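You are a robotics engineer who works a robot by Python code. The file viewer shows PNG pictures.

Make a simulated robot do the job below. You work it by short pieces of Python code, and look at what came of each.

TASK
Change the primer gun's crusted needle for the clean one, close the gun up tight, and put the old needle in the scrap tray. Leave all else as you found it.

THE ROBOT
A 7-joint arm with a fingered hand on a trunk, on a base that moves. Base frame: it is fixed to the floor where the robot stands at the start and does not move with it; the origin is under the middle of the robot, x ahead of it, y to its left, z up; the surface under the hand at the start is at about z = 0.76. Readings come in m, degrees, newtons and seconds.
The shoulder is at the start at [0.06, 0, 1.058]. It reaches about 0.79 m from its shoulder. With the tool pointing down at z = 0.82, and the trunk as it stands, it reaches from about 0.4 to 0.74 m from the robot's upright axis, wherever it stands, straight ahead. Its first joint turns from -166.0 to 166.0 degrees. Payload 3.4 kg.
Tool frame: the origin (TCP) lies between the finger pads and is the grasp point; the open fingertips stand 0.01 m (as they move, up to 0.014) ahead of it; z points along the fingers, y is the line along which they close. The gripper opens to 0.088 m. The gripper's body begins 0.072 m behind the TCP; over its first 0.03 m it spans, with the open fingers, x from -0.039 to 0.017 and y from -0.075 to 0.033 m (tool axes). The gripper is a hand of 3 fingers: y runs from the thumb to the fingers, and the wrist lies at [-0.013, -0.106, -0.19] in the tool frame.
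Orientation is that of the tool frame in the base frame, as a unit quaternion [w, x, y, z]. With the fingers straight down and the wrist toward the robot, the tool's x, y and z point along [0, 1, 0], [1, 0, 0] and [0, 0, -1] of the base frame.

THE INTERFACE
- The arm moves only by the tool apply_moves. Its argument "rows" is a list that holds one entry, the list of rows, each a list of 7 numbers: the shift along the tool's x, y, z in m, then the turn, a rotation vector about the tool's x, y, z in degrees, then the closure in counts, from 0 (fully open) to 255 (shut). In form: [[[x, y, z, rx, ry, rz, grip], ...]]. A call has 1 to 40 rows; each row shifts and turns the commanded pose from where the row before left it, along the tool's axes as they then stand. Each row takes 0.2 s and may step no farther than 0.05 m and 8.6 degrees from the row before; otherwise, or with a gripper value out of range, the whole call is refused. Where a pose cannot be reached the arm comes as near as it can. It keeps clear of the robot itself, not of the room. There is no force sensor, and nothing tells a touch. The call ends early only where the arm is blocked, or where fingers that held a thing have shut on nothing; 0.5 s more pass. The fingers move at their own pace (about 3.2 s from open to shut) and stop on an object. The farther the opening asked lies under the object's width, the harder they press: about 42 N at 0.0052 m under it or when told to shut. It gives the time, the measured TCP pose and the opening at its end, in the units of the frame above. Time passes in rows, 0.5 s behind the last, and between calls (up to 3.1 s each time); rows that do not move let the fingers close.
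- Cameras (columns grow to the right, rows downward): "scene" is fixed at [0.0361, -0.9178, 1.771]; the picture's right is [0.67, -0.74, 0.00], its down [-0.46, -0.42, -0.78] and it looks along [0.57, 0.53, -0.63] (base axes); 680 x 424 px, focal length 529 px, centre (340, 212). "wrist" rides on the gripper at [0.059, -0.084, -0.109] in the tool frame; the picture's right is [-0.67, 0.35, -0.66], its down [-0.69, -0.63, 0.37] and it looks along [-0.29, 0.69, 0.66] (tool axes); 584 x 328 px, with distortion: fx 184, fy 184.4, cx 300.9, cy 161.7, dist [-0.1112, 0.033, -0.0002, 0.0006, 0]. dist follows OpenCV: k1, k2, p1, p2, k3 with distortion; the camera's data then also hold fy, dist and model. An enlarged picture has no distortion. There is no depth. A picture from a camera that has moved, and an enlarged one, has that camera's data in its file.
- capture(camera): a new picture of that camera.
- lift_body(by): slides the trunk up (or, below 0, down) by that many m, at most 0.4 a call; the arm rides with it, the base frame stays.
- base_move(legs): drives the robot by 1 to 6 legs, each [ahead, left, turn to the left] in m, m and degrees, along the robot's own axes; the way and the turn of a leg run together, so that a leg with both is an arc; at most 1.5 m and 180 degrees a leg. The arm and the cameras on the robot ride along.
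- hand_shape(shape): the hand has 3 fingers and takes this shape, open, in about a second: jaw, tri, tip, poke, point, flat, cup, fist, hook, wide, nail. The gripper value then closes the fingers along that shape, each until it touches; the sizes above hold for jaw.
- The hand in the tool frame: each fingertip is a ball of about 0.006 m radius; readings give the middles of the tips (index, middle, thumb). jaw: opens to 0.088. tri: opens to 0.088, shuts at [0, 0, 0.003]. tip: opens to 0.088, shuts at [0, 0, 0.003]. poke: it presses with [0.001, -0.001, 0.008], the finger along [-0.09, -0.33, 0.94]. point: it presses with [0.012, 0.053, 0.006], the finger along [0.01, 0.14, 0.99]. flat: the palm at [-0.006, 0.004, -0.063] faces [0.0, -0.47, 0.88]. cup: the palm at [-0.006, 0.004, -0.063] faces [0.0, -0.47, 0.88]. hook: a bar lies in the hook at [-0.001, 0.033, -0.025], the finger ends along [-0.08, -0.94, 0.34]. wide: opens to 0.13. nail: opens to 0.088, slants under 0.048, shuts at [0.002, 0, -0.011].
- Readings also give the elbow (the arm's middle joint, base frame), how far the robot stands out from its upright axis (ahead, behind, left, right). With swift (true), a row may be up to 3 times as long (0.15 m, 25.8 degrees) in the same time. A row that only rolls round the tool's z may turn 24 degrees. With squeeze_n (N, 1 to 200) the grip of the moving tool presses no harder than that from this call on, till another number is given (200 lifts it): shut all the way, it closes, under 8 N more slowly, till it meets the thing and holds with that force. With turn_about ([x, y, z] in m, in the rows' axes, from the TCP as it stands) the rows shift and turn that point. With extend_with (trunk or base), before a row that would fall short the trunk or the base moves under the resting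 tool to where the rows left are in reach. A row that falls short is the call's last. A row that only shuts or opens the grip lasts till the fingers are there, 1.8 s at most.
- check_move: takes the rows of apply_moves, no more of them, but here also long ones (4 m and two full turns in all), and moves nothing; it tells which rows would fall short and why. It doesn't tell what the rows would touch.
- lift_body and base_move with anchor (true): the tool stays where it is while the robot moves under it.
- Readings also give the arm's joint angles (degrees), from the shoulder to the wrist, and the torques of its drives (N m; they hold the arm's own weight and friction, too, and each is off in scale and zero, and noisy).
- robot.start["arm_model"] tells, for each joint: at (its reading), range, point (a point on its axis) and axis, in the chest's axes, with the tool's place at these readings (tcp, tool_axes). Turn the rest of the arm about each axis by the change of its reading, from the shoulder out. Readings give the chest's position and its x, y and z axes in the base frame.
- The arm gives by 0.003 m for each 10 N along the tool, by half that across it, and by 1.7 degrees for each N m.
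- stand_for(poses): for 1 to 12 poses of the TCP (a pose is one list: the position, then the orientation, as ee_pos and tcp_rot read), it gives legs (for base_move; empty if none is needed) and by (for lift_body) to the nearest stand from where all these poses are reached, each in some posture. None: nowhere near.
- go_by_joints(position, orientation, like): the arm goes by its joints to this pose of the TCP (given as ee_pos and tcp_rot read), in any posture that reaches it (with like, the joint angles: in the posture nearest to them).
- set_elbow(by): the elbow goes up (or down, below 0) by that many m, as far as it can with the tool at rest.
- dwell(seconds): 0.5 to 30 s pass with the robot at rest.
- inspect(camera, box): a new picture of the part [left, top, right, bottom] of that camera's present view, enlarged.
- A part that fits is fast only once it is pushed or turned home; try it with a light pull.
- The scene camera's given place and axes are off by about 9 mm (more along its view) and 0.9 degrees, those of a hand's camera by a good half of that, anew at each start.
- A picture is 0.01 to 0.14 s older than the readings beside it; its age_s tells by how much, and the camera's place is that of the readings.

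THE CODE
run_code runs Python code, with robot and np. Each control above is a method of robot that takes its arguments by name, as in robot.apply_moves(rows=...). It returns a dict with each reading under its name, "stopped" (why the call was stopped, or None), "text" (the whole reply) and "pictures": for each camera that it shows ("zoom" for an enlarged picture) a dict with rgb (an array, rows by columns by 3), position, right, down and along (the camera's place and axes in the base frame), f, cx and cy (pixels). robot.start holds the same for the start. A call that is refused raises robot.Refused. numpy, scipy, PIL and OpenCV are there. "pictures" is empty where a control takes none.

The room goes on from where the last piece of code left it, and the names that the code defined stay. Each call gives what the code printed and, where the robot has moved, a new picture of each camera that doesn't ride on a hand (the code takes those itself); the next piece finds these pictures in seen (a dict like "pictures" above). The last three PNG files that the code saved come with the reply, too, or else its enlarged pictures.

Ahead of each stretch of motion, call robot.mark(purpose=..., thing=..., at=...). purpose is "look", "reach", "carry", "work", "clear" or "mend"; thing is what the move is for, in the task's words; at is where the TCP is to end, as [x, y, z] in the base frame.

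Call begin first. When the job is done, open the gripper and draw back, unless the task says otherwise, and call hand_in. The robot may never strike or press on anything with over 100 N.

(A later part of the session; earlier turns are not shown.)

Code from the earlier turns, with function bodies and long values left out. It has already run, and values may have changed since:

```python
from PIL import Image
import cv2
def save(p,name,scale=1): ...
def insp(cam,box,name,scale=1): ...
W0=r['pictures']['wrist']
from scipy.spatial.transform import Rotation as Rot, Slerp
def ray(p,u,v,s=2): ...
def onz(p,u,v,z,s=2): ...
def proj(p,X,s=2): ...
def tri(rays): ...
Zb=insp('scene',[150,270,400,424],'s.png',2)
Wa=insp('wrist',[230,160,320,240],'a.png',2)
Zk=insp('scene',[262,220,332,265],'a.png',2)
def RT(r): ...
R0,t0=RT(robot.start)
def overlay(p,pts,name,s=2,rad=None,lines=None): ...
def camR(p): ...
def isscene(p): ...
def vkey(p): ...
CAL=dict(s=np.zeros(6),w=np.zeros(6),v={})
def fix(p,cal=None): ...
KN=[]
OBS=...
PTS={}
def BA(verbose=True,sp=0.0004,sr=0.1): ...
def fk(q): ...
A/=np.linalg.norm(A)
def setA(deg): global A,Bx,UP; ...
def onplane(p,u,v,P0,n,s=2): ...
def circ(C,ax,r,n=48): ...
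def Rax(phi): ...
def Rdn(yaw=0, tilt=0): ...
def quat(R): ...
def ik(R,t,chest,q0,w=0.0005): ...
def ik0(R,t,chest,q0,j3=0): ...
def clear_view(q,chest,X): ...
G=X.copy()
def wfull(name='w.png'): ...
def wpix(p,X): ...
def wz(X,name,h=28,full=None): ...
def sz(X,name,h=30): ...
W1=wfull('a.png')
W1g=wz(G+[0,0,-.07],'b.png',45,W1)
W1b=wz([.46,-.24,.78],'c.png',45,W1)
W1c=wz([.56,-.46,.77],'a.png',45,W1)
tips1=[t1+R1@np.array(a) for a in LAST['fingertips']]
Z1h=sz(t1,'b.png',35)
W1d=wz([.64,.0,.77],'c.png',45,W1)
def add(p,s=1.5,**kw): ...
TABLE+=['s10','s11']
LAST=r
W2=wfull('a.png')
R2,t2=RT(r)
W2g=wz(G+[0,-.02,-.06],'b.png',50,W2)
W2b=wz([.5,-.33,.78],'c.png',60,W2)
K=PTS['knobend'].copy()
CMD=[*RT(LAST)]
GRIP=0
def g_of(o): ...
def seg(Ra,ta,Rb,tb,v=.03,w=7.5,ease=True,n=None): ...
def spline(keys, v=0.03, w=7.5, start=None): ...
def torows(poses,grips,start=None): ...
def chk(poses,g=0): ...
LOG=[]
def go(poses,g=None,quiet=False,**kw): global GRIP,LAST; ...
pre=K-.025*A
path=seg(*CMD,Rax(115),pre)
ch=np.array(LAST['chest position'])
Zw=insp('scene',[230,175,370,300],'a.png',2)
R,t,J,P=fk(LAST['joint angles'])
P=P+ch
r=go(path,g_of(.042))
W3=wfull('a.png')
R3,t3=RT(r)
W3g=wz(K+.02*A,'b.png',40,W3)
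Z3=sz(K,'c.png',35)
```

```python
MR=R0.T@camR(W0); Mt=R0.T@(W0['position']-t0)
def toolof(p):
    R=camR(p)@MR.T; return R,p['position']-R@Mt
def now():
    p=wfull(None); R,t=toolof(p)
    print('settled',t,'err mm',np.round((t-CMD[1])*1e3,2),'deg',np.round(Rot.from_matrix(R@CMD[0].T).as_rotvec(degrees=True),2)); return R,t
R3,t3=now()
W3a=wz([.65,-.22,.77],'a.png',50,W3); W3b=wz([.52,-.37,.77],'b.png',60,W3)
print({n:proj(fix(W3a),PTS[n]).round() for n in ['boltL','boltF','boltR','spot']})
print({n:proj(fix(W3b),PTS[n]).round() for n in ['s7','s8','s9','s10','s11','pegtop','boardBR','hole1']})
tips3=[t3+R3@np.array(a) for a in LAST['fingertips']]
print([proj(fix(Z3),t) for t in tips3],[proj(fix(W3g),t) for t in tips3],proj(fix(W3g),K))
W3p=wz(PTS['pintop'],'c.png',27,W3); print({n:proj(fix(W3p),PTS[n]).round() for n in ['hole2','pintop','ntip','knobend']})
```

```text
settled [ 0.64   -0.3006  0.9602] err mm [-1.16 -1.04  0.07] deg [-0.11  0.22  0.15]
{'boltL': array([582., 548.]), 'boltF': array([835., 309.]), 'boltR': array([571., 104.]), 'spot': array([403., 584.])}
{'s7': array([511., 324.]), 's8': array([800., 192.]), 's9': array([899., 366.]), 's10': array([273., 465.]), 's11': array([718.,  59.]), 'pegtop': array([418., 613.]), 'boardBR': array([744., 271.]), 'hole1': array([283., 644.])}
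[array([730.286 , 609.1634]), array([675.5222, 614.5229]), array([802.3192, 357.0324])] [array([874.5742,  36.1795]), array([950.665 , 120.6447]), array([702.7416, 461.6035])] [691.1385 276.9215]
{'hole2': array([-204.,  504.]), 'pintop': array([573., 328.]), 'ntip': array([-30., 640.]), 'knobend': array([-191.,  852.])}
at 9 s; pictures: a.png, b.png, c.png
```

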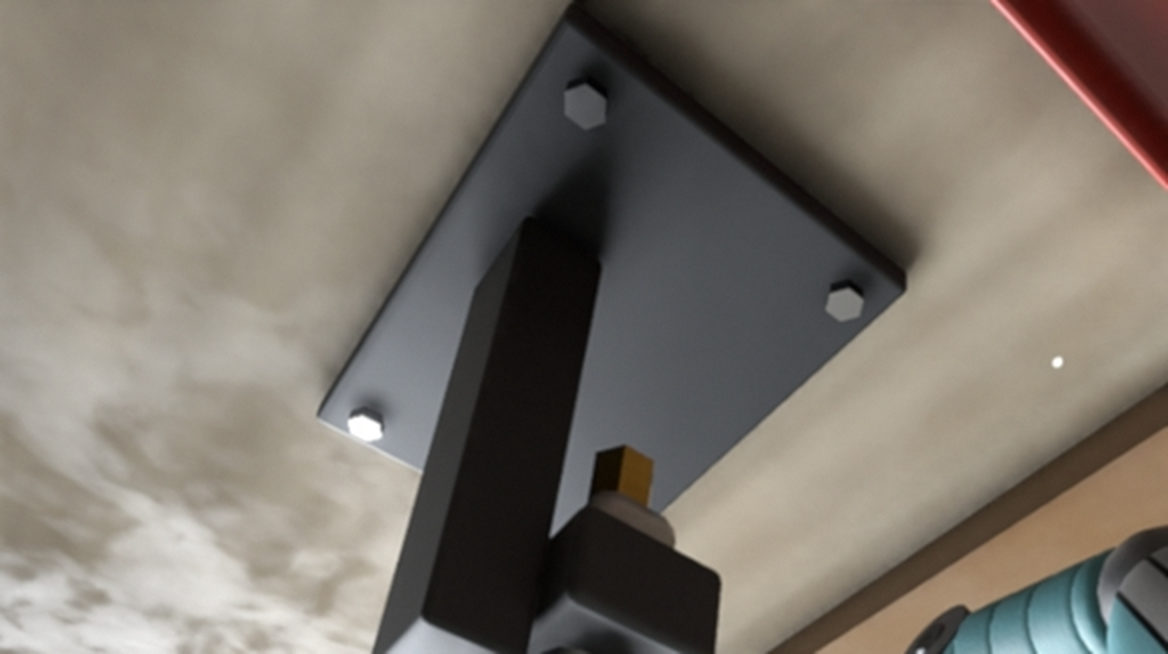

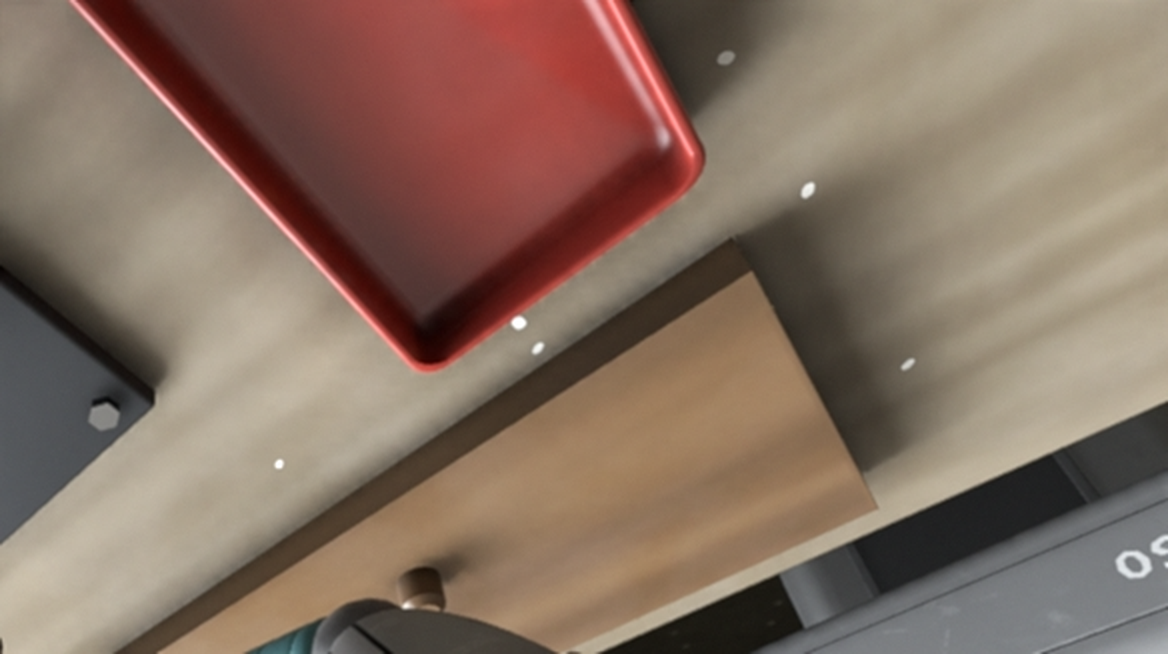

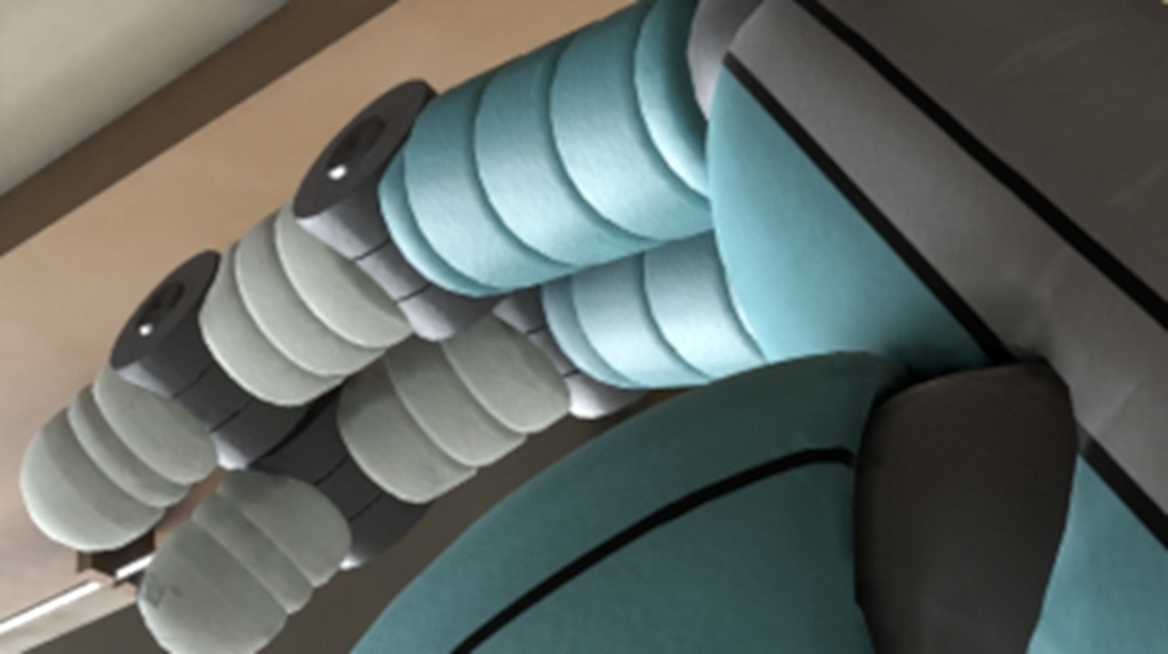

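```python
add(W3a,boltR=(585,106),boltF=(845,304),s10=(1057,362),boltB=(365,427))
add(Wa,boltB=(427,270))
add(W3b,s7=(518,322),s8=(808,190),s9=(908,364),s11=(726,58),boardBR=(752,270))
add(W3g,hole2=(692,51)); add(W3g,3,knobend=(714,281))
for X_,uv in zip(tips3,[(729,599),(673,608),(791,347)]): KN.append((X_,Z3,*uv,6))
for X_,uv in zip(tips3[:2],[(874,37),(950,113)]): KN.append((X_,W3g,*uv,3))
BA(True,sp=.0007,sr=.1)
K=PTS['knobend'].copy()
def gunlines(K): return [circ(K,A,.0105),circ(K+.002*A,A,.012),circ(K+.023*A,A,.012),circ(K+.05*A,A,.012),circ(K+.05*A,A,.0105),circ(K+.131*A,A,.015),[K,K+.2*A]]
overlay(fix(W3g),tips3,'a.png',rad=.006,lines=gunlines(K)); overlay(fix(Z3),tips3,'b.png',rad=.006,lines=gunlines(K));overlay(fix(W2g),[],'c.png',lines=gunlines(K))
```

```text
cost 18.976574048746137 table 0.7603085641396677 0.0009210295328658333
scene [ 0.0011 -0.0098  0.0036] [0.595  0.6088 0.0694]
wrist [ 0.0048 -0.0019 -0.0033] [-0.2401 -0.3892  0.1911] sd [0.0004 0.0004 0.0007] [0.1059 0.0976 0.0897]
 view 0 [0.     0.0003 0.    ] [-0.0443  0.0044 -0.0018]
 view 1 [-0.0005  0.0002  0.0005] [-0.0376  0.0215  0.0012]
 view 2 [ 0.0003 -0.     -0.0005] [ 0.0019 -0.0351 -0.0092]
 view 3 [-0.0004 -0.0001 -0.0003] [ 0.0518 -0.0445  0.0187]
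hole2 [0.5055 0.0156 0.776 ] [0.0008 0.001  0.0012]
hole1 [ 0.4845 -0.2328  0.7757] [0.0007 0.0007 0.0012]
pintop [ 0.4346 -0.1734  0.7873] [0.0006 0.0008 0.0011]
pegtop [ 0.4751 -0.2874  0.7913] [0.0006 0.0007 0.0013]
ntip [0.4461 0.0288 0.7911] [0.0008 0.0011 0.0013]
ntail [ 0.434  -0.1171  0.7909] [0.0007 0.0009 0.0012]
boardTL [0.423  0.0464 0.7761] [0.0008 0.0011 0.0014]
boardBR [ 0.5041 -0.4102  0.7753] [0.0007 0.0006 0.001 ]
boltL [ 0.6189 -0.1467  0.7735] [0.0008 0.0009 0.0014]
boltF [ 0.6086 -0.2716  0.7725] [0.0007 0.0007 0.0011]
plateL [ 0.6087 -0.1346  0.7658] [0.0009 0.0009 0.0015]
spot [ 0.6564 -0.0722  0.7603] [0.0008 0.0009 0.001 ]
spot2 [ 0.6026 -0.4788  0.7603] [0.0009 0.0007 0.001 ]
washer [ 0.542  -0.5036  0.7745] [0.0008 0.0007 0.0015]
horn [ 0.6467 -0.0919  0.9615] [0.0015 0.0015 0.0019]
trig [ 0.6446 -0.1586  0.8713] [0.0016 0.0016 0.0022]
s3 [0.6378 0.0562 0.7603] [0.0009 0.001  0.001 ]
s4 [0.626  0.0966 0.7603] [0.001  0.0011 0.001 ]
s5 [0.6427 0.0241 0.7603] [0.0009 0.001  0.001 ]
s6 [0.6544 0.0164 0.7603] [0.0009 0.001  0.001 ]
s7 [ 0.5268 -0.3628  0.7603] [0.0007 0.0006 0.0009]
s8 [ 0.5017 -0.4268  0.7603] [0.0007 0.0006 0.0009]
s9 [ 0.4229 -0.4245  0.7603] [0.0008 0.0007 0.0009]
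boltR [ 0.6843 -0.278   0.7725] [0.0007 0.0007 0.0012]
knobend [ 0.6415 -0.2762  0.9608] [0.0006 0.0006 0.0007]
s10 [ 0.5439 -0.2853  0.7603] [0.0007 0.0006 0.001 ]
s11 [ 0.5486 -0.4272  0.7603] [0.0007 0.0006 0.0009]
boltB [ 0.6945 -0.1534  0.7726] [0.0008 0.0009 0.0011]
[('known', 'S', array([11. ,  4.4]), 6)]
at 9 s; pictures: a.png, b.png, c.png
```

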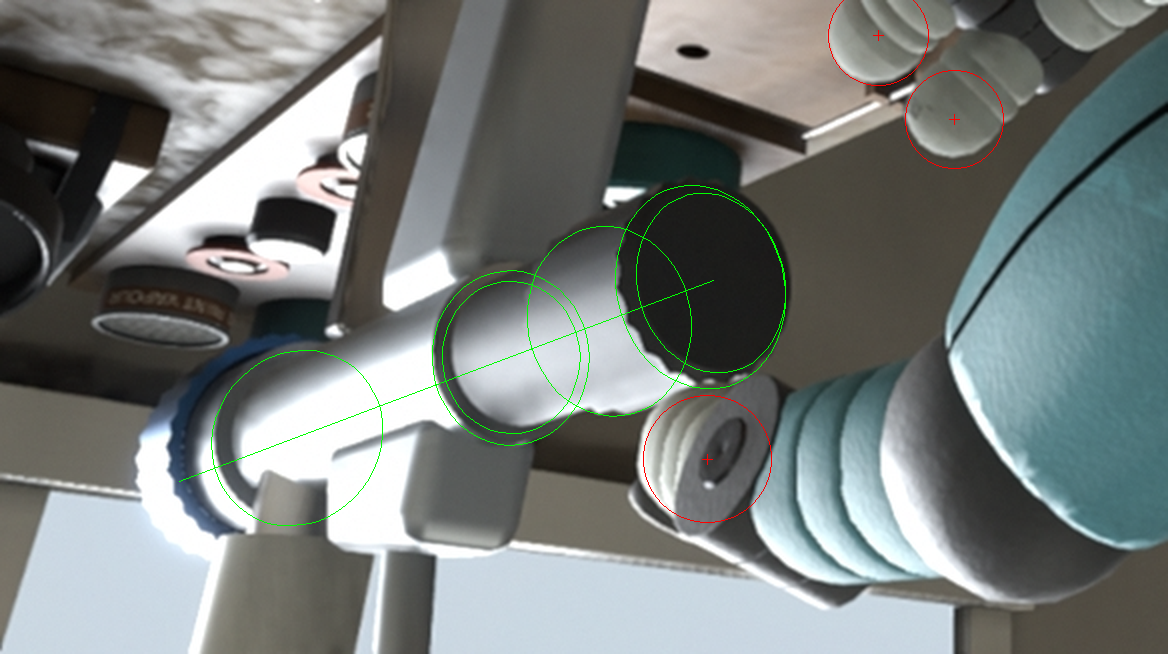

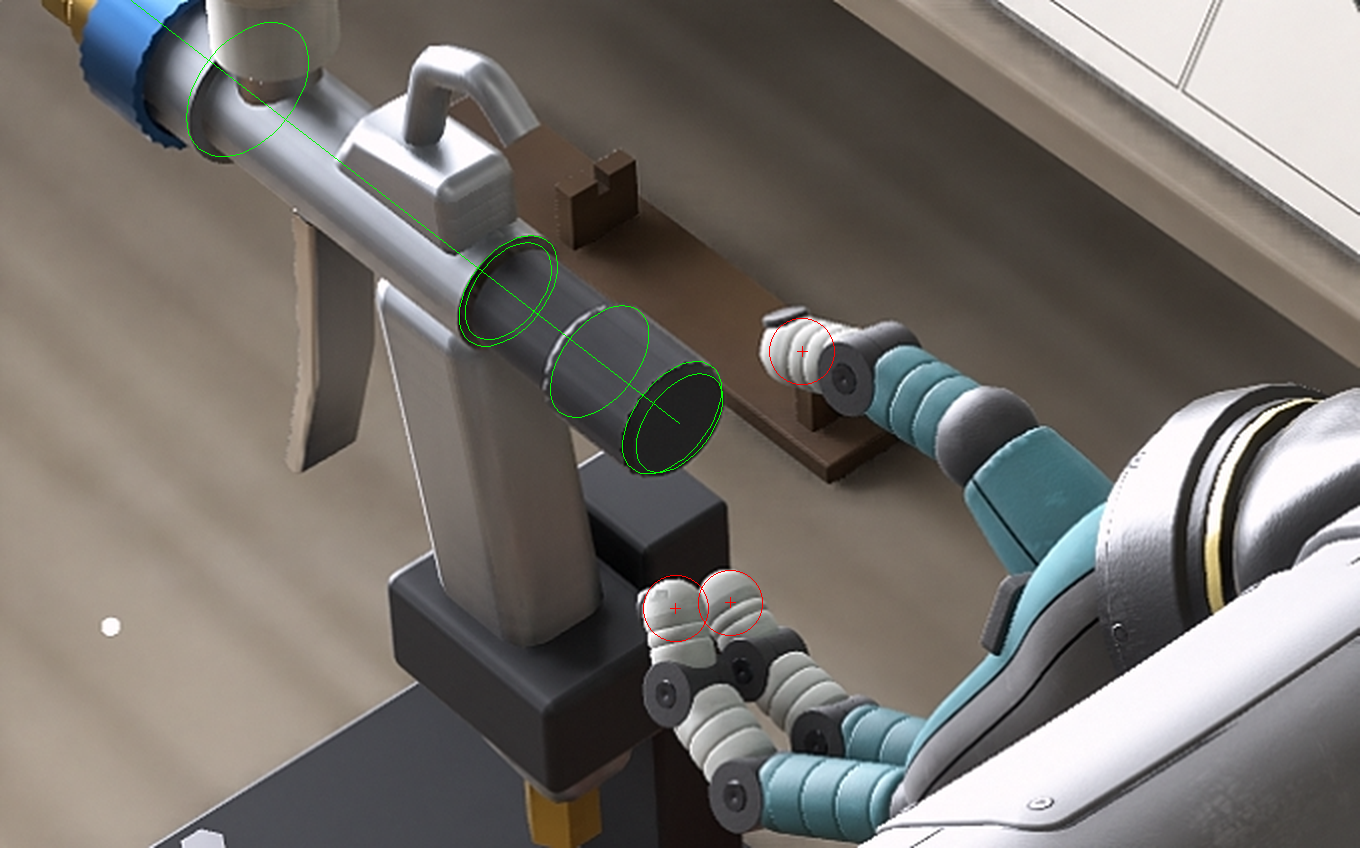

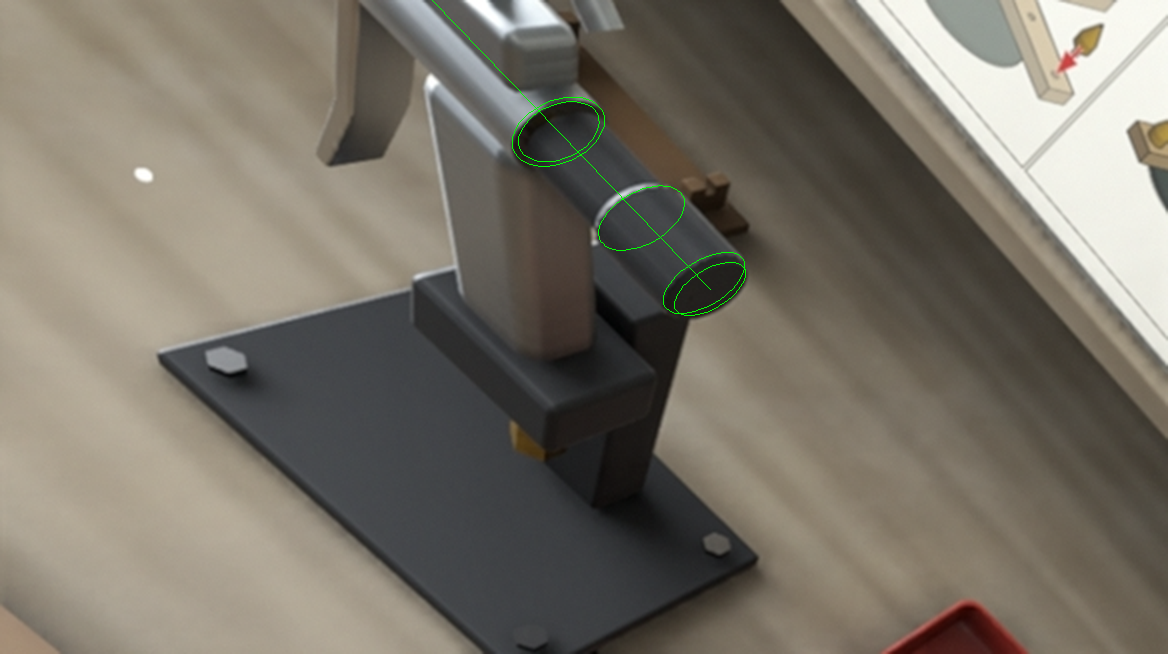

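```python
def toolfix(p):
    # tool pose from a wrist picture, with that view's fitted correction
    q=fix(p); c0=dict(CAL); 
    Rc=np.array([q['right'],q['down'],q['along']]).T@Rot.from_rotvec(CAL['w'][3:]).as_matrix().T
    pos=q['position']-Rc@CAL['w'][:3]
    R=Rc@MR.T; return R,pos-R@Mt
print(toolfix(W3)[1])
CMD[:]=toolfix(W3)
K0=K.copy(); K0[2]=.9606
OFFK=np.array([-.0015,0,0])
def kp(phi,d,off=None):
    R=Rax(phi); return (R,K0+d*A-R@(OFFK if off is None else off))
p=seg(*CMD,*kp(115,.010),v=.012)
r=go(p+[p[-1]]*2,[GRIP]*(len(p)+1)+[255],squeeze_n=30)
now(); W4=wz(K+.02*A,'a.png',40); Z4=sz(K+.02*A,'b.png',25)
```

```text
[ 0.6406 -0.3006  0.9601]
t 12.2 stopped None pos [ 0.6459 -0.2639  0.9587] err mm [ 2.2  2.4 -1.3] deg [ 0.15 -0.32  0.18] open 0.0154
  q [15.6, 56.5, 26.4, 43.7, 34.0, 94.8, 108.7] tq [-0.24, -13.37, 1.88, -3.71, 0.29, 0.62, -0.03] tips [[0.0048, 0.0134, 0.003], [-0.0094, 0.0134, 0.0026], [-0.0011, -0.015, 0.0018]] chest z 0.9475
settled [ 0.6452 -0.2652  0.9595] err mm [ 1.48  1.09 -0.46] deg [ 0.19 -0.27  0.22]
at 12 s; pictures: scene, a.png, b.png
```

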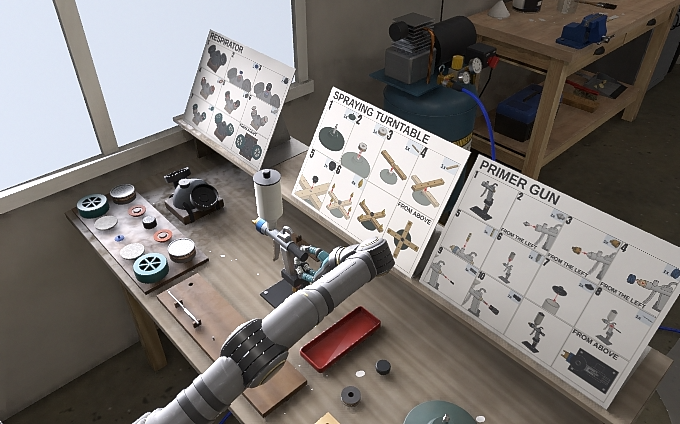

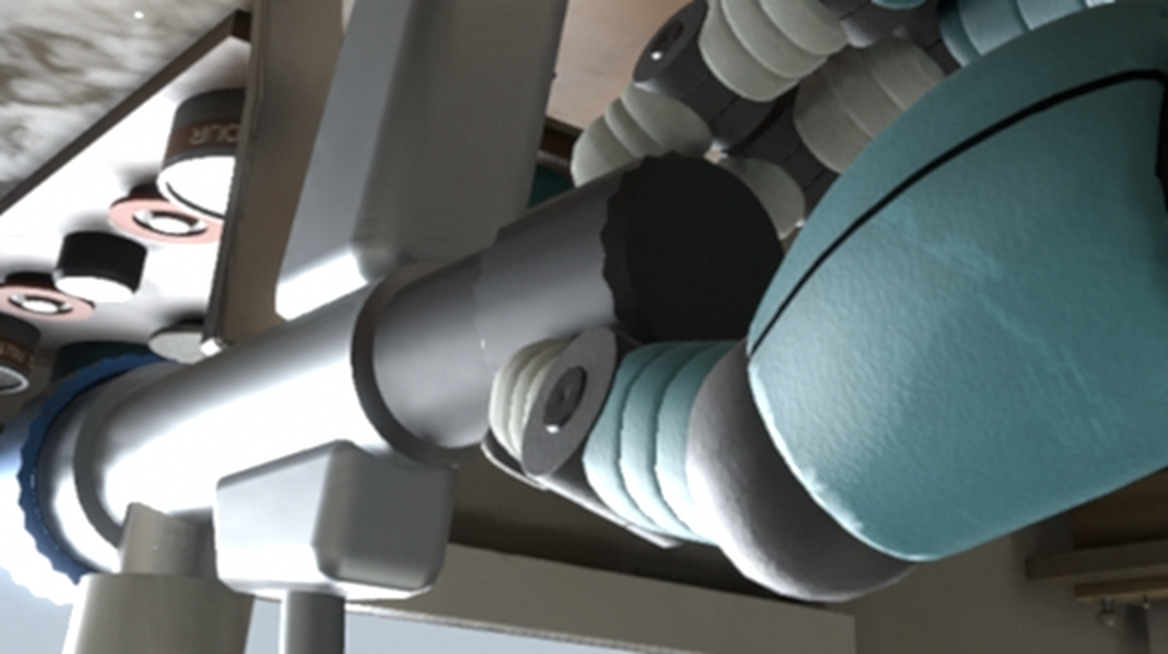

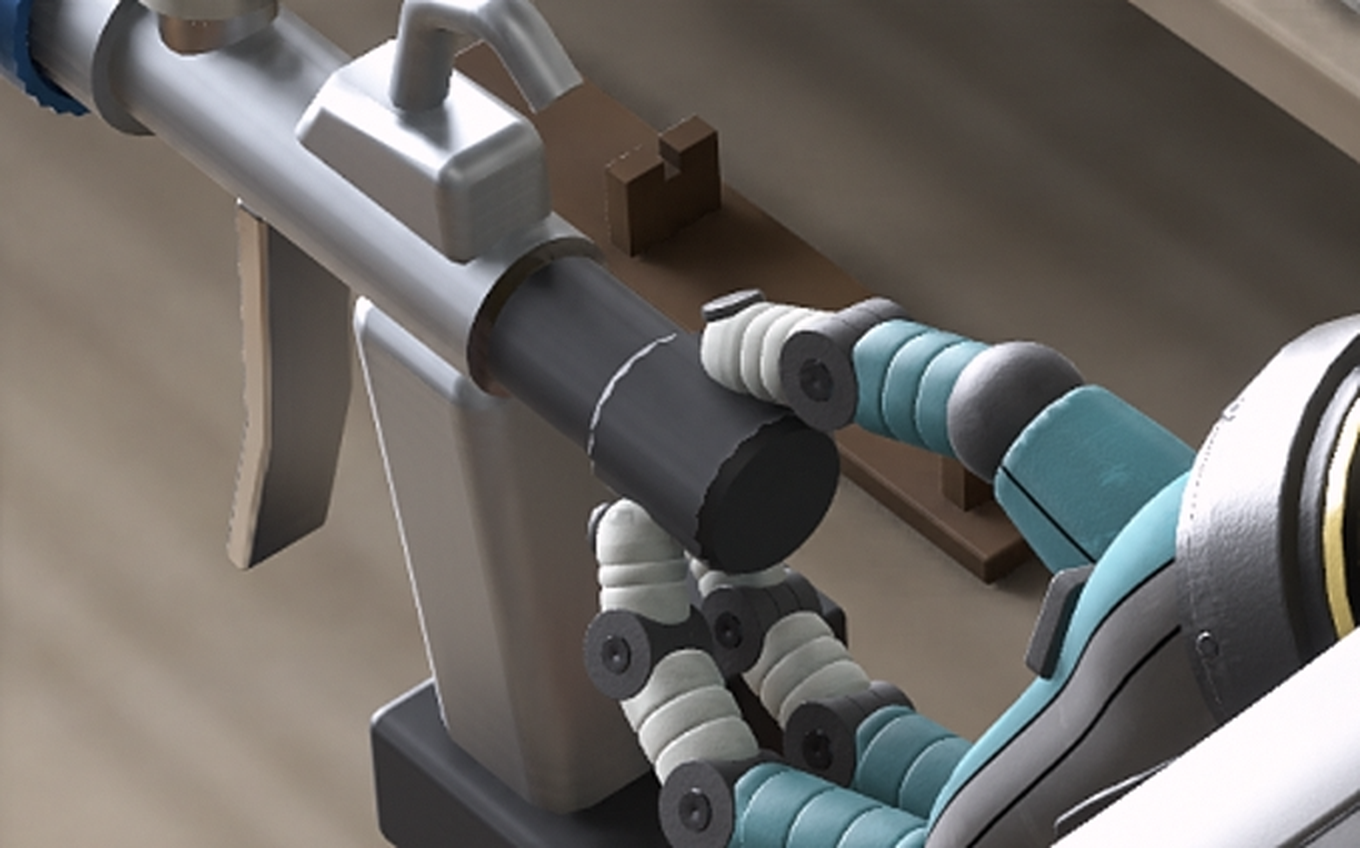

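```python
R4,t4=toolof(W4); print(R4.T@(K0-t4))
OFFK=np.array([-.0023,0,0])
robot.mark(purpose='work',thing="primer gun's rear knob",at=[float(a) for a in kp(-65,.009)[1]])
def stroke(p0,p1,d0,d1,step=8.4):
    n=int(np.ceil(abs(p1-p0)/step))+1; w=np.ones(n); w[0]=w[-1]=.5; s=np.cumsum(w)/w.sum()
    return [kp(p0+(p1-p0)*a,d0+(d1-d0)*a) for a in s]
CMD[1]=CMD[1]+np.array([.0005,.0008,0])
r=go(stroke(115,-65,.0108,.0098),255)
now(); W5=wz(K+.03*A,'a.png',40); Z5=sz(K+.02*A,'b.png',25)
```

```text
[-0.003   0.0001 -0.0112]
t 17.4 stopped None pos [ 0.6479 -0.2688  0.9643] err mm [ 7.6 -2.6  2.7] deg [ 0.32  0.34 -0.68] open 0.0
  q [49.5, 99.0, 84.9, 79.6, 44.0, 52.0, -102.4] tq [-4.27, -8.26, 1.13, 7.48, -2.57, 2.72, 0.18] tips [[0.0043, 0.0091, 0.0033], [-0.0099, 0.0015, 0.002], [0.0123, 0.014, -0.0072]] chest z 0.9464
settled [ 0.6474 -0.2685  0.9651] err mm [ 7.14 -2.28  3.57] deg [ 0.29  0.44 -0.61]
at 17 s; pictures: scene, a.png, b.png
```

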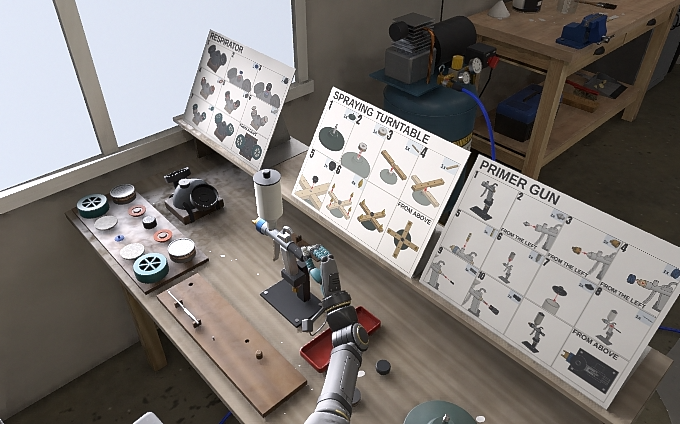

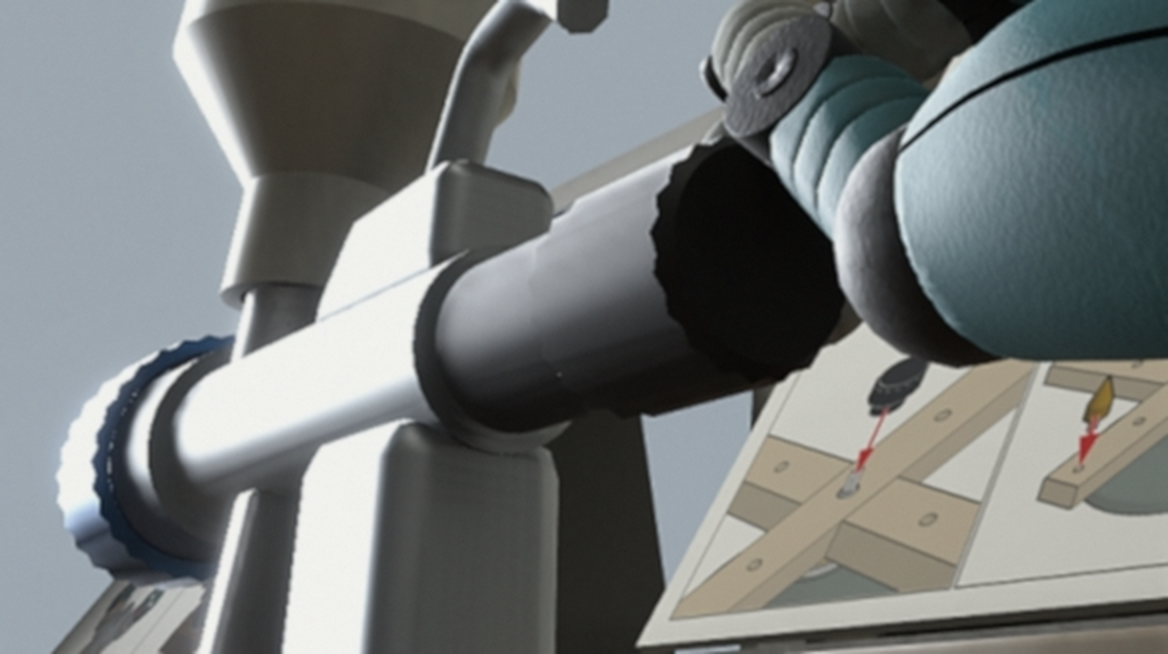

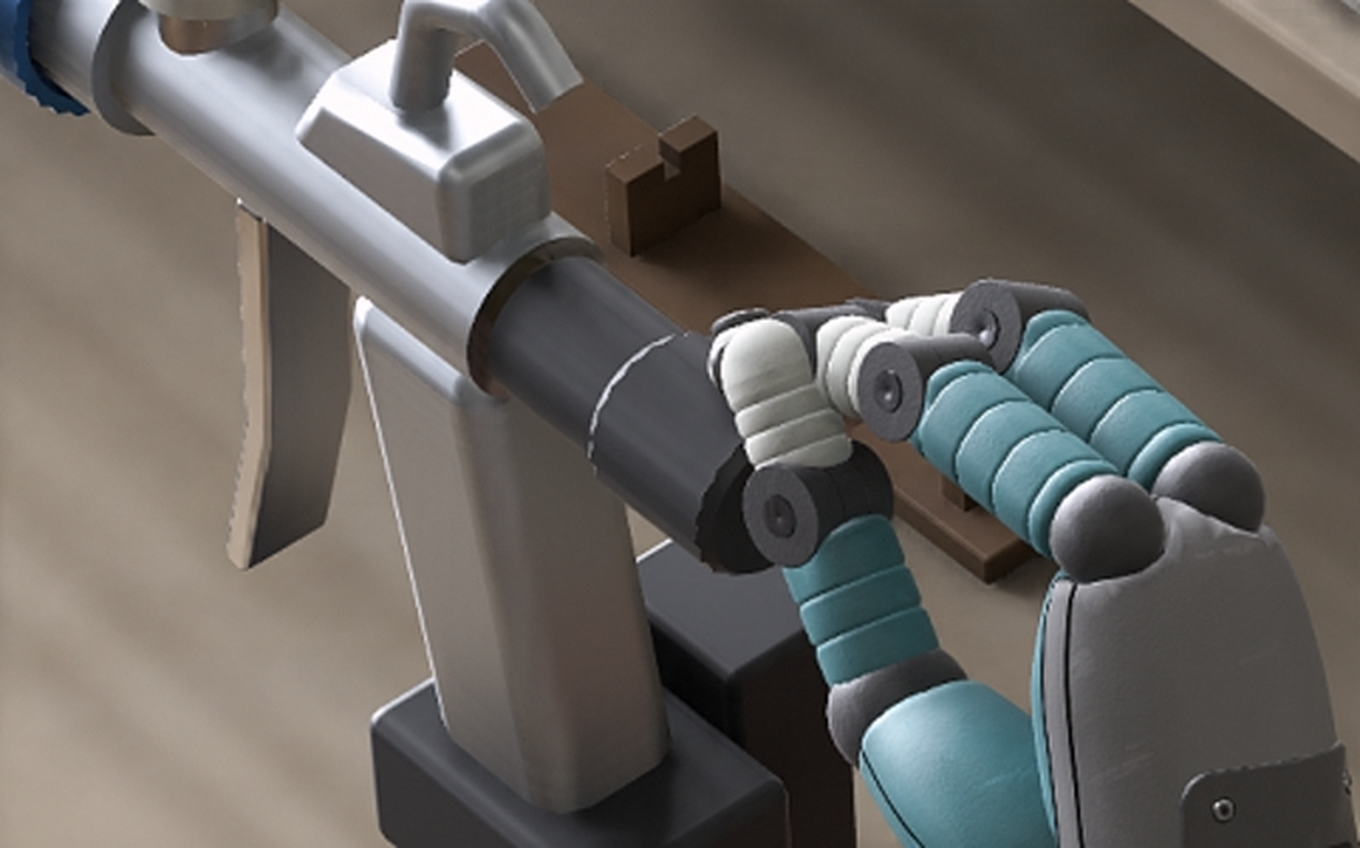

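```python
print(LAST['text'])
a=Z4['rgb'][110:300,220:430];b=Z5['rgb'][110:300,220:430]
Image.fromarray(np.hstack([a,b])).resize((210*2*4,190*4),Image.LANCZOS).save('a.png')
Z=insp('scene',[230,270,480,424],'b.png',2); W5f=wfull('c.png')
R5,t5=toolof(W5); print(R5.T@(K0-t5))
```

```text
t: 17.4
ee_pos: [0.6479, -0.2688, 0.9643]
tcp_rot: [-0.123, 0.187, 0.68, 0.698]
opening: 0.0
shape: jaw
fingertips: [[0.0043, 0.0091, 0.0033], [-0.0099, 0.0015, 0.002], [0.0123, 0.014, -0.0072]]
joint angles: [49.5, 99.0, 84.9, 79.6, 44.0, 52.0, -102.4]
joint torques: [-4.27, -8.26, 1.13, 7.48, -2.57, 2.72, 0.18]
elbow: [0.3131, -0.5831, 0.9005]
joints allow a turn about the tool's z of: [190.0, -50.0]
trunk travel left (down, up): [-0.421, 0.169]
robot x, y, heading: [0.0555, -0.4112, 0.5]
stands out: [0.62, 0.245, 0.26, 0.261]
chest position: [0.0602, -0.4117, 0.9464]
chest axes: [[1.0, 0.0061, -0.0017], [-0.0061, 1.0, 0.0002], [0.0017, -0.0002, 1.0]]
[ 0.0027 -0.0063 -0.0082]
at 17 s; pictures: a.png, b.png, c.png
```

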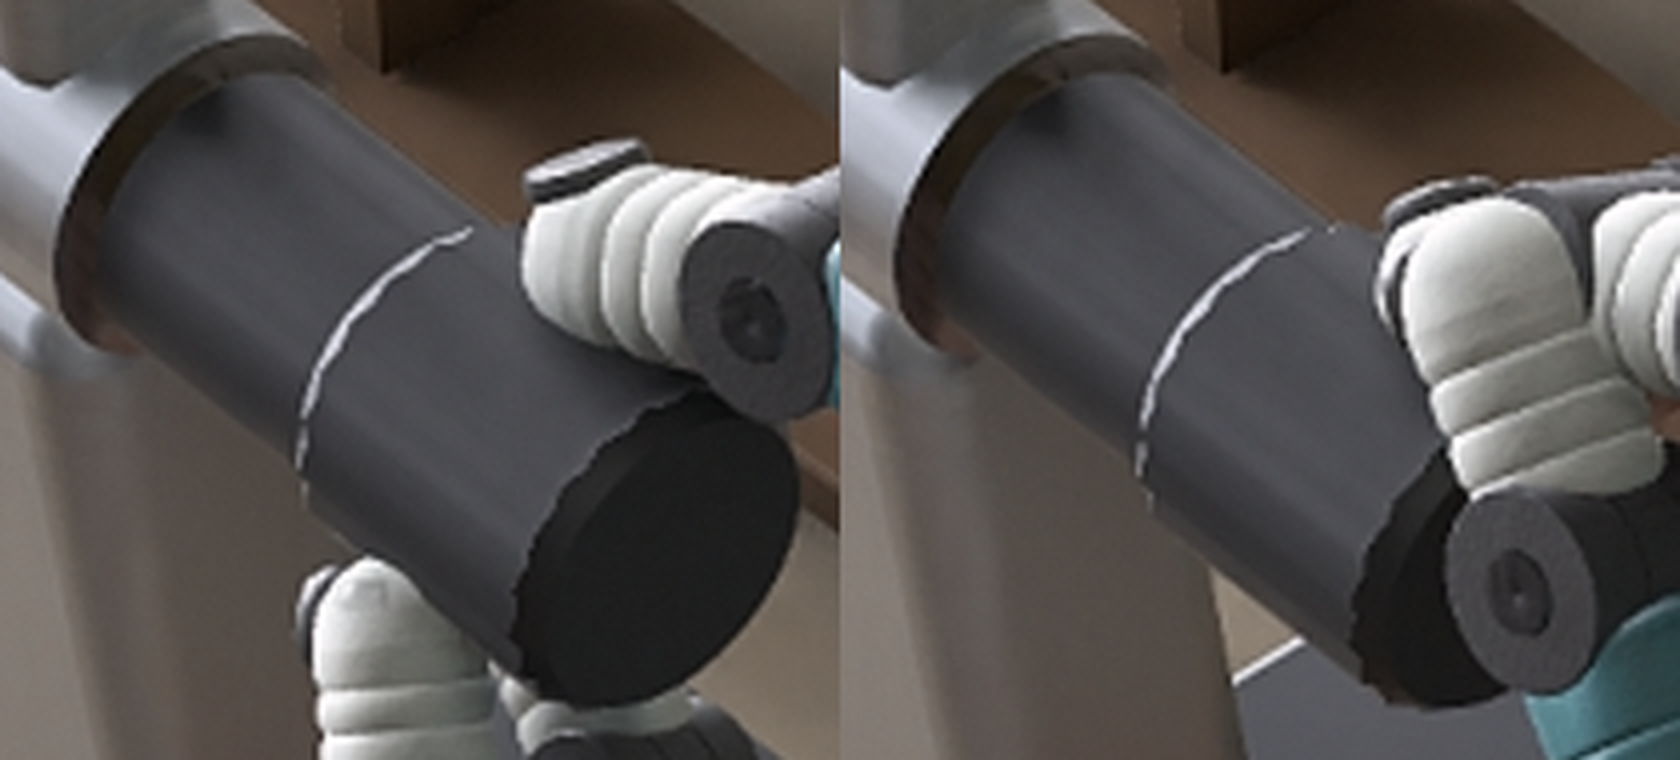

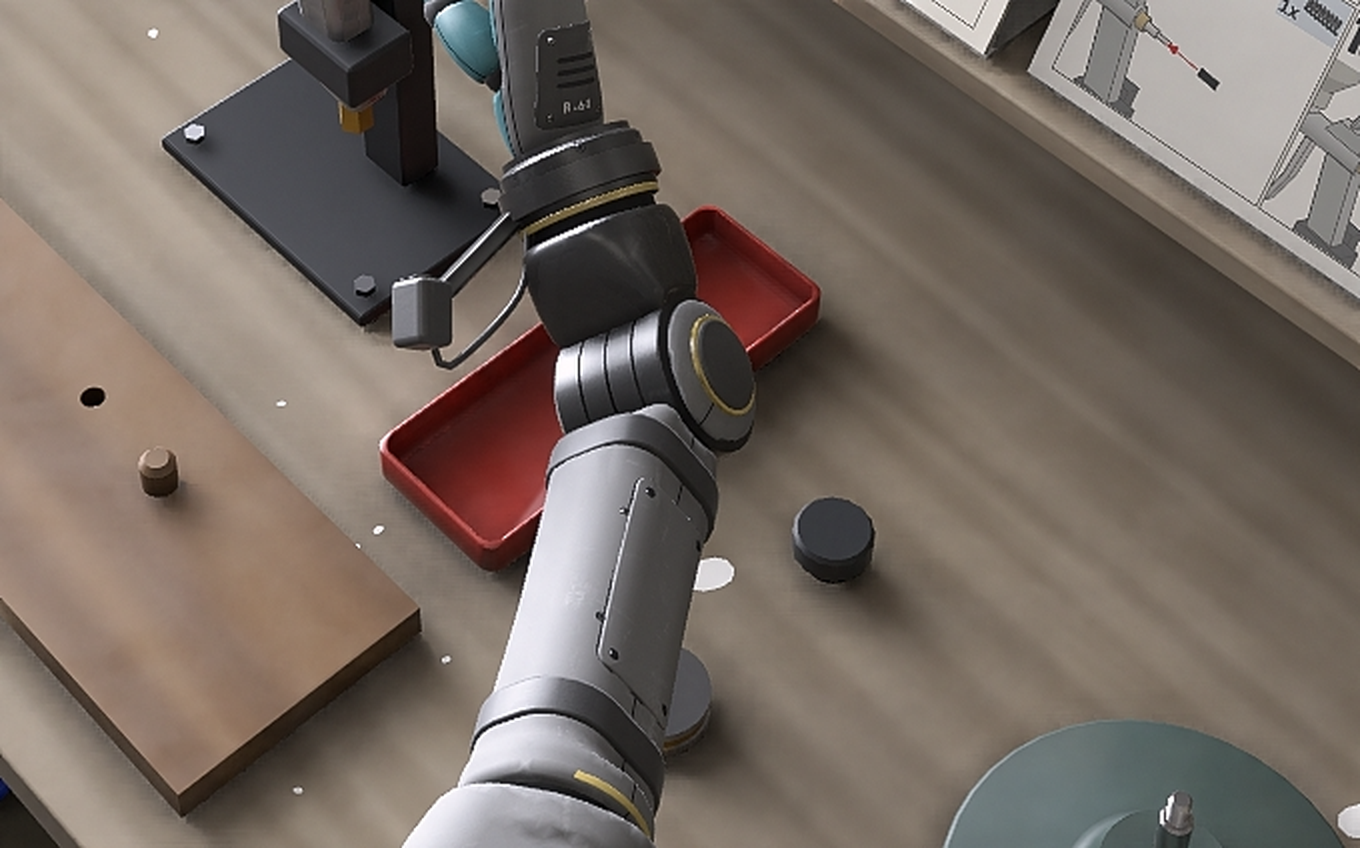

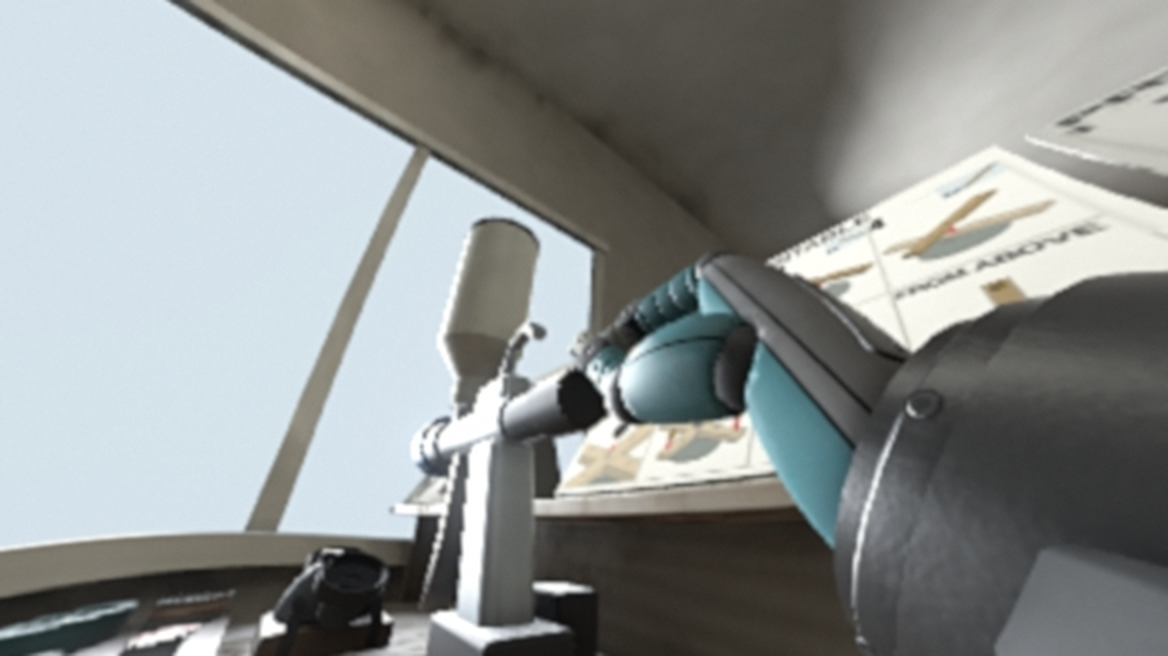

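```python
robot.mark(purpose='mend',thing="primer gun's rear knob",at=[float(a) for a in kp(100,-.012)[1]])
p=[kp(-65,.0085),kp(-65,.003),kp(-65,-.005),kp(-62,-.013)]
p2=stroke(-62,100,-.013,-.012)
r=go(p+p2,[225]*len(p)+[g_of(.038)]*len(p2))
now(); W6=wz(K+.02*A,'a.png',40); Z6=sz(K+.02*A,'b.png',25)
```

```text
t 23.7 stopped None pos [ 0.6433 -0.2866  0.9624] err mm [0.5 1.7 2.2] deg [ 0.26 -0.11  0.28] open 0.038
  q [23.1, 47.8, 29.4, 59.1, 32.7, 83.0, 92.5] tq [0.4, -13.16, 2.46, -4.52, 0.53, 0.11, -0.08] tips [[0.0054, 0.0248, 0.0036], [-0.0092, 0.0242, 0.0029], [0.0001, -0.0259, 0.0027]] chest z 0.9486
settled [ 0.6421 -0.2869  0.9617] err mm [-0.66  1.42  1.53] deg [ 0.33 -0.11  0.18]
at 24 s; pictures: scene, a.png, b.png
```

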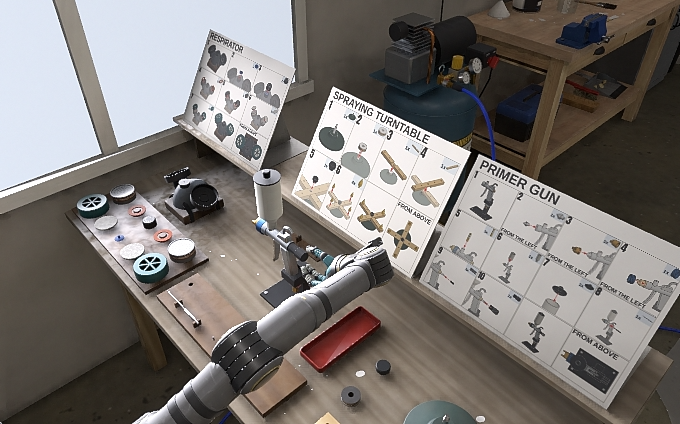

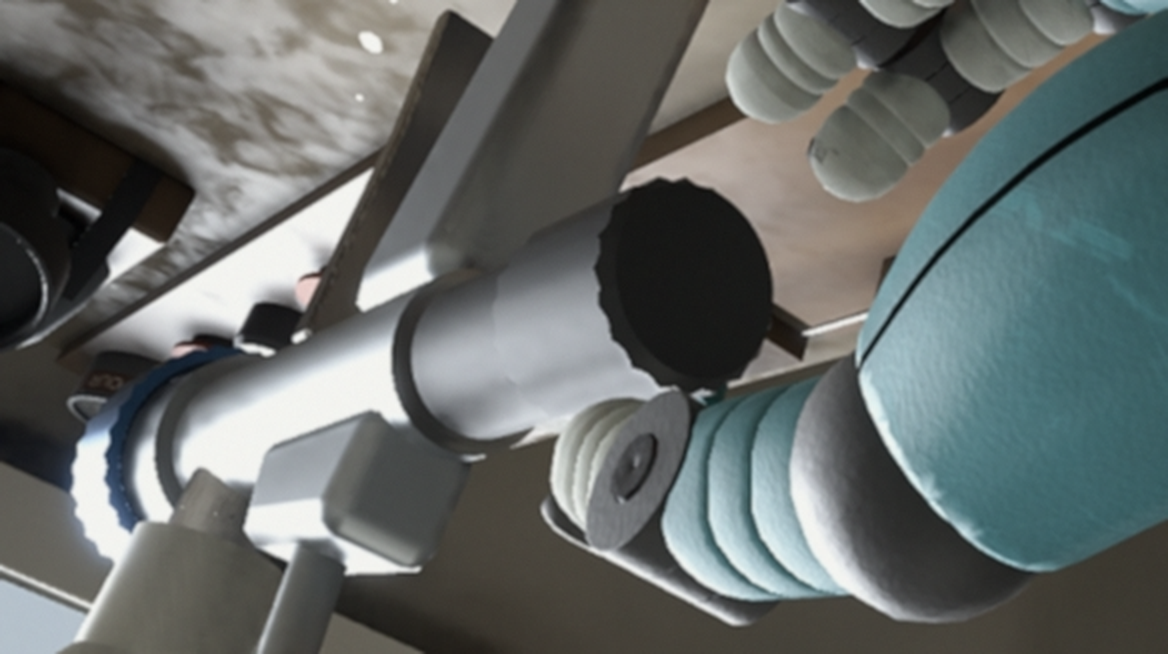

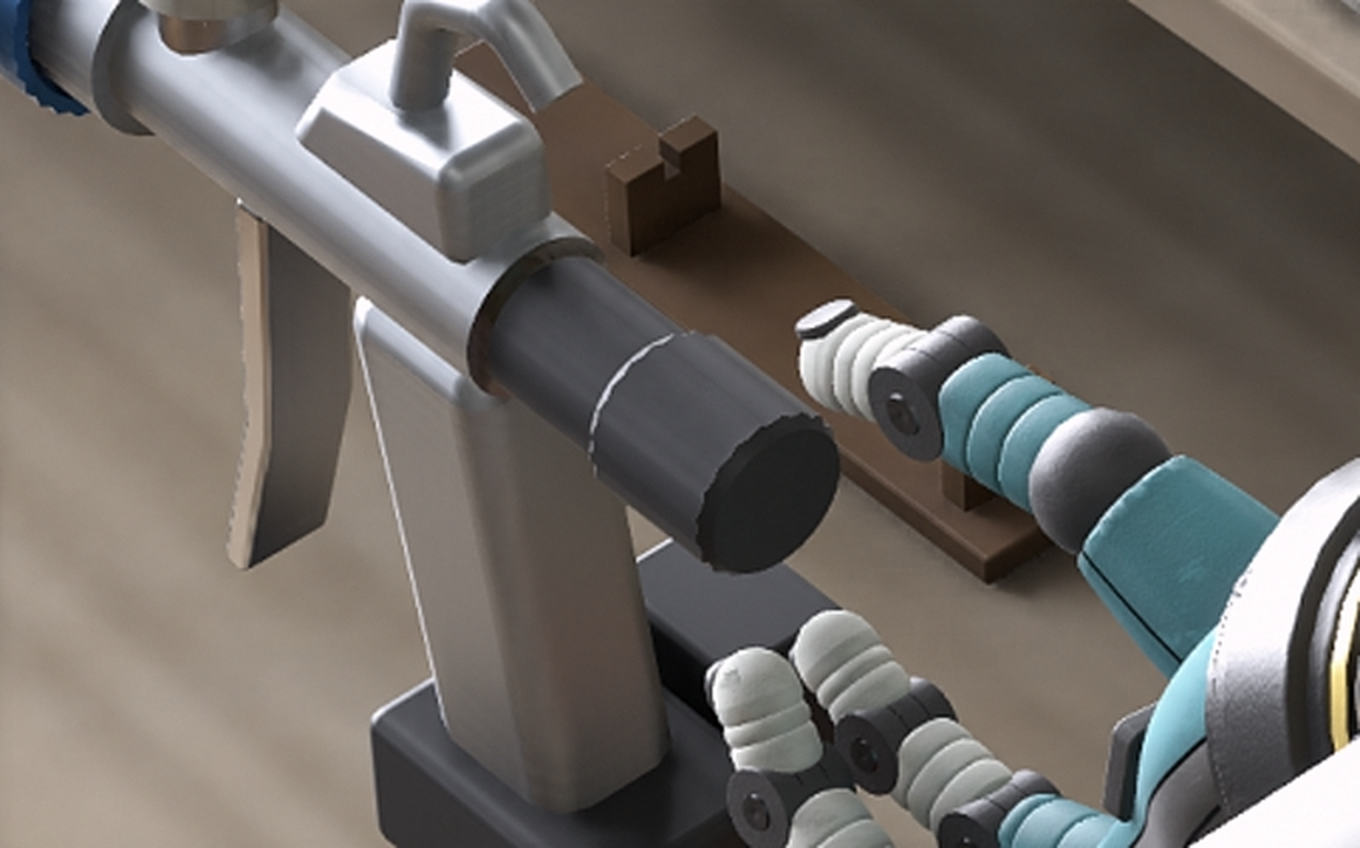

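```python
def unwrap(p,Kc,r=.0118,d=(-.001,.005),name=None):
    q=fix(p); th=np.radians(np.arange(0,360,.25)); rr=np.linspace(.0095,.0145,60)
    T,Rr=np.meshgrid(th,rr); X=Kc+.002*A+Rr[...,None]*(np.cos(T)[...,None]*UP+np.sin(T)[...,None]*Bx)
    uv=proj(q,X.reshape(-1,3),1).reshape(*T.shape,2).astype(np.float32)-.5
    return cv2.remap(p['rgb'],uv[...,0],uv[...,1],cv2.INTER_CUBIC)
CMD[1]=CMD[1]+np.array([0,.0003,.0003])
OFFK=np.array([0.,0,0])
robot.mark(purpose='work',thing="primer gun's rear knob",at=[float(a) for a in kp(75,.014)[1]])
p=seg(*CMD,*kp(100,.014),v=.012)
r=go(p+[p[-1]]*2,[GRIP]*(len(p)+1)+[255],squeeze_n=42)
R,t=now(); print(R.T@(K0-t)); W7=wz(K+.02*A,'s.png',40)
r=go(stroke(100,75,.014,.014,step=5),255)
R,t=now(); print(R.T@(K0-t)); W8=wz(K+.02*A,'a.png',40); Z8=sz(K+.02*A,'b.png',25)
Image.fromarray(np.vstack([unwrap(p,K0) for p in (W3g,W4,W6,W7,W8,Zk,Z6,Z8)])).save('c.png')
```

```text
t 26.5 stopped None pos [ 0.6447 -0.2596  0.9619] err mm [2.  2.6 1.3] deg [ 0.08 -0.1   0.14] open 0.0146
  q [20.6, 47.3, 29.7, 59.9, 33.0, 80.6, 94.1] tq [-0.17, -11.78, 2.08, -4.89, 0.29, 0.34, -0.03] tips [[0.0059, 0.0153, 0.0029], [-0.0088, 0.0143, 0.0034], [0.0007, -0.0131, 0.0025]] chest z 0.9486
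settled [ 0.6434 -0.2635  0.9626] err mm [ 0.73 -1.3   1.95] deg [ 0.24 -0.01  0.19]
[-0.0005  0.002  -0.0128]
t 28.3 stopped None pos [ 0.6416 -0.26    0.9613] err mm [-1.1  2.2  0.7] deg [-0.11  0.28  0.02] open 0.012
  q [28.5, 37.0, 34.7, 79.9, 38.3, 59.1, 67.9] tq [1.12, -11.12, 1.75, -7.42, 0.79, -1.06, 0.0] tips [[0.0036, 0.0153, 0.0024], [-0.012, 0.0099, 0.0017], [0.008, -0.0128, 0.0006]] chest z 0.9482
settled [ 0.6422 -0.2616  0.9623] err mm [-0.52  0.61  1.72] deg [-0.12  0.33  0.11]
[ 0.0001  0.0018 -0.0146]
at 28 s; pictures: scene, a.png, b.png, c.png
```

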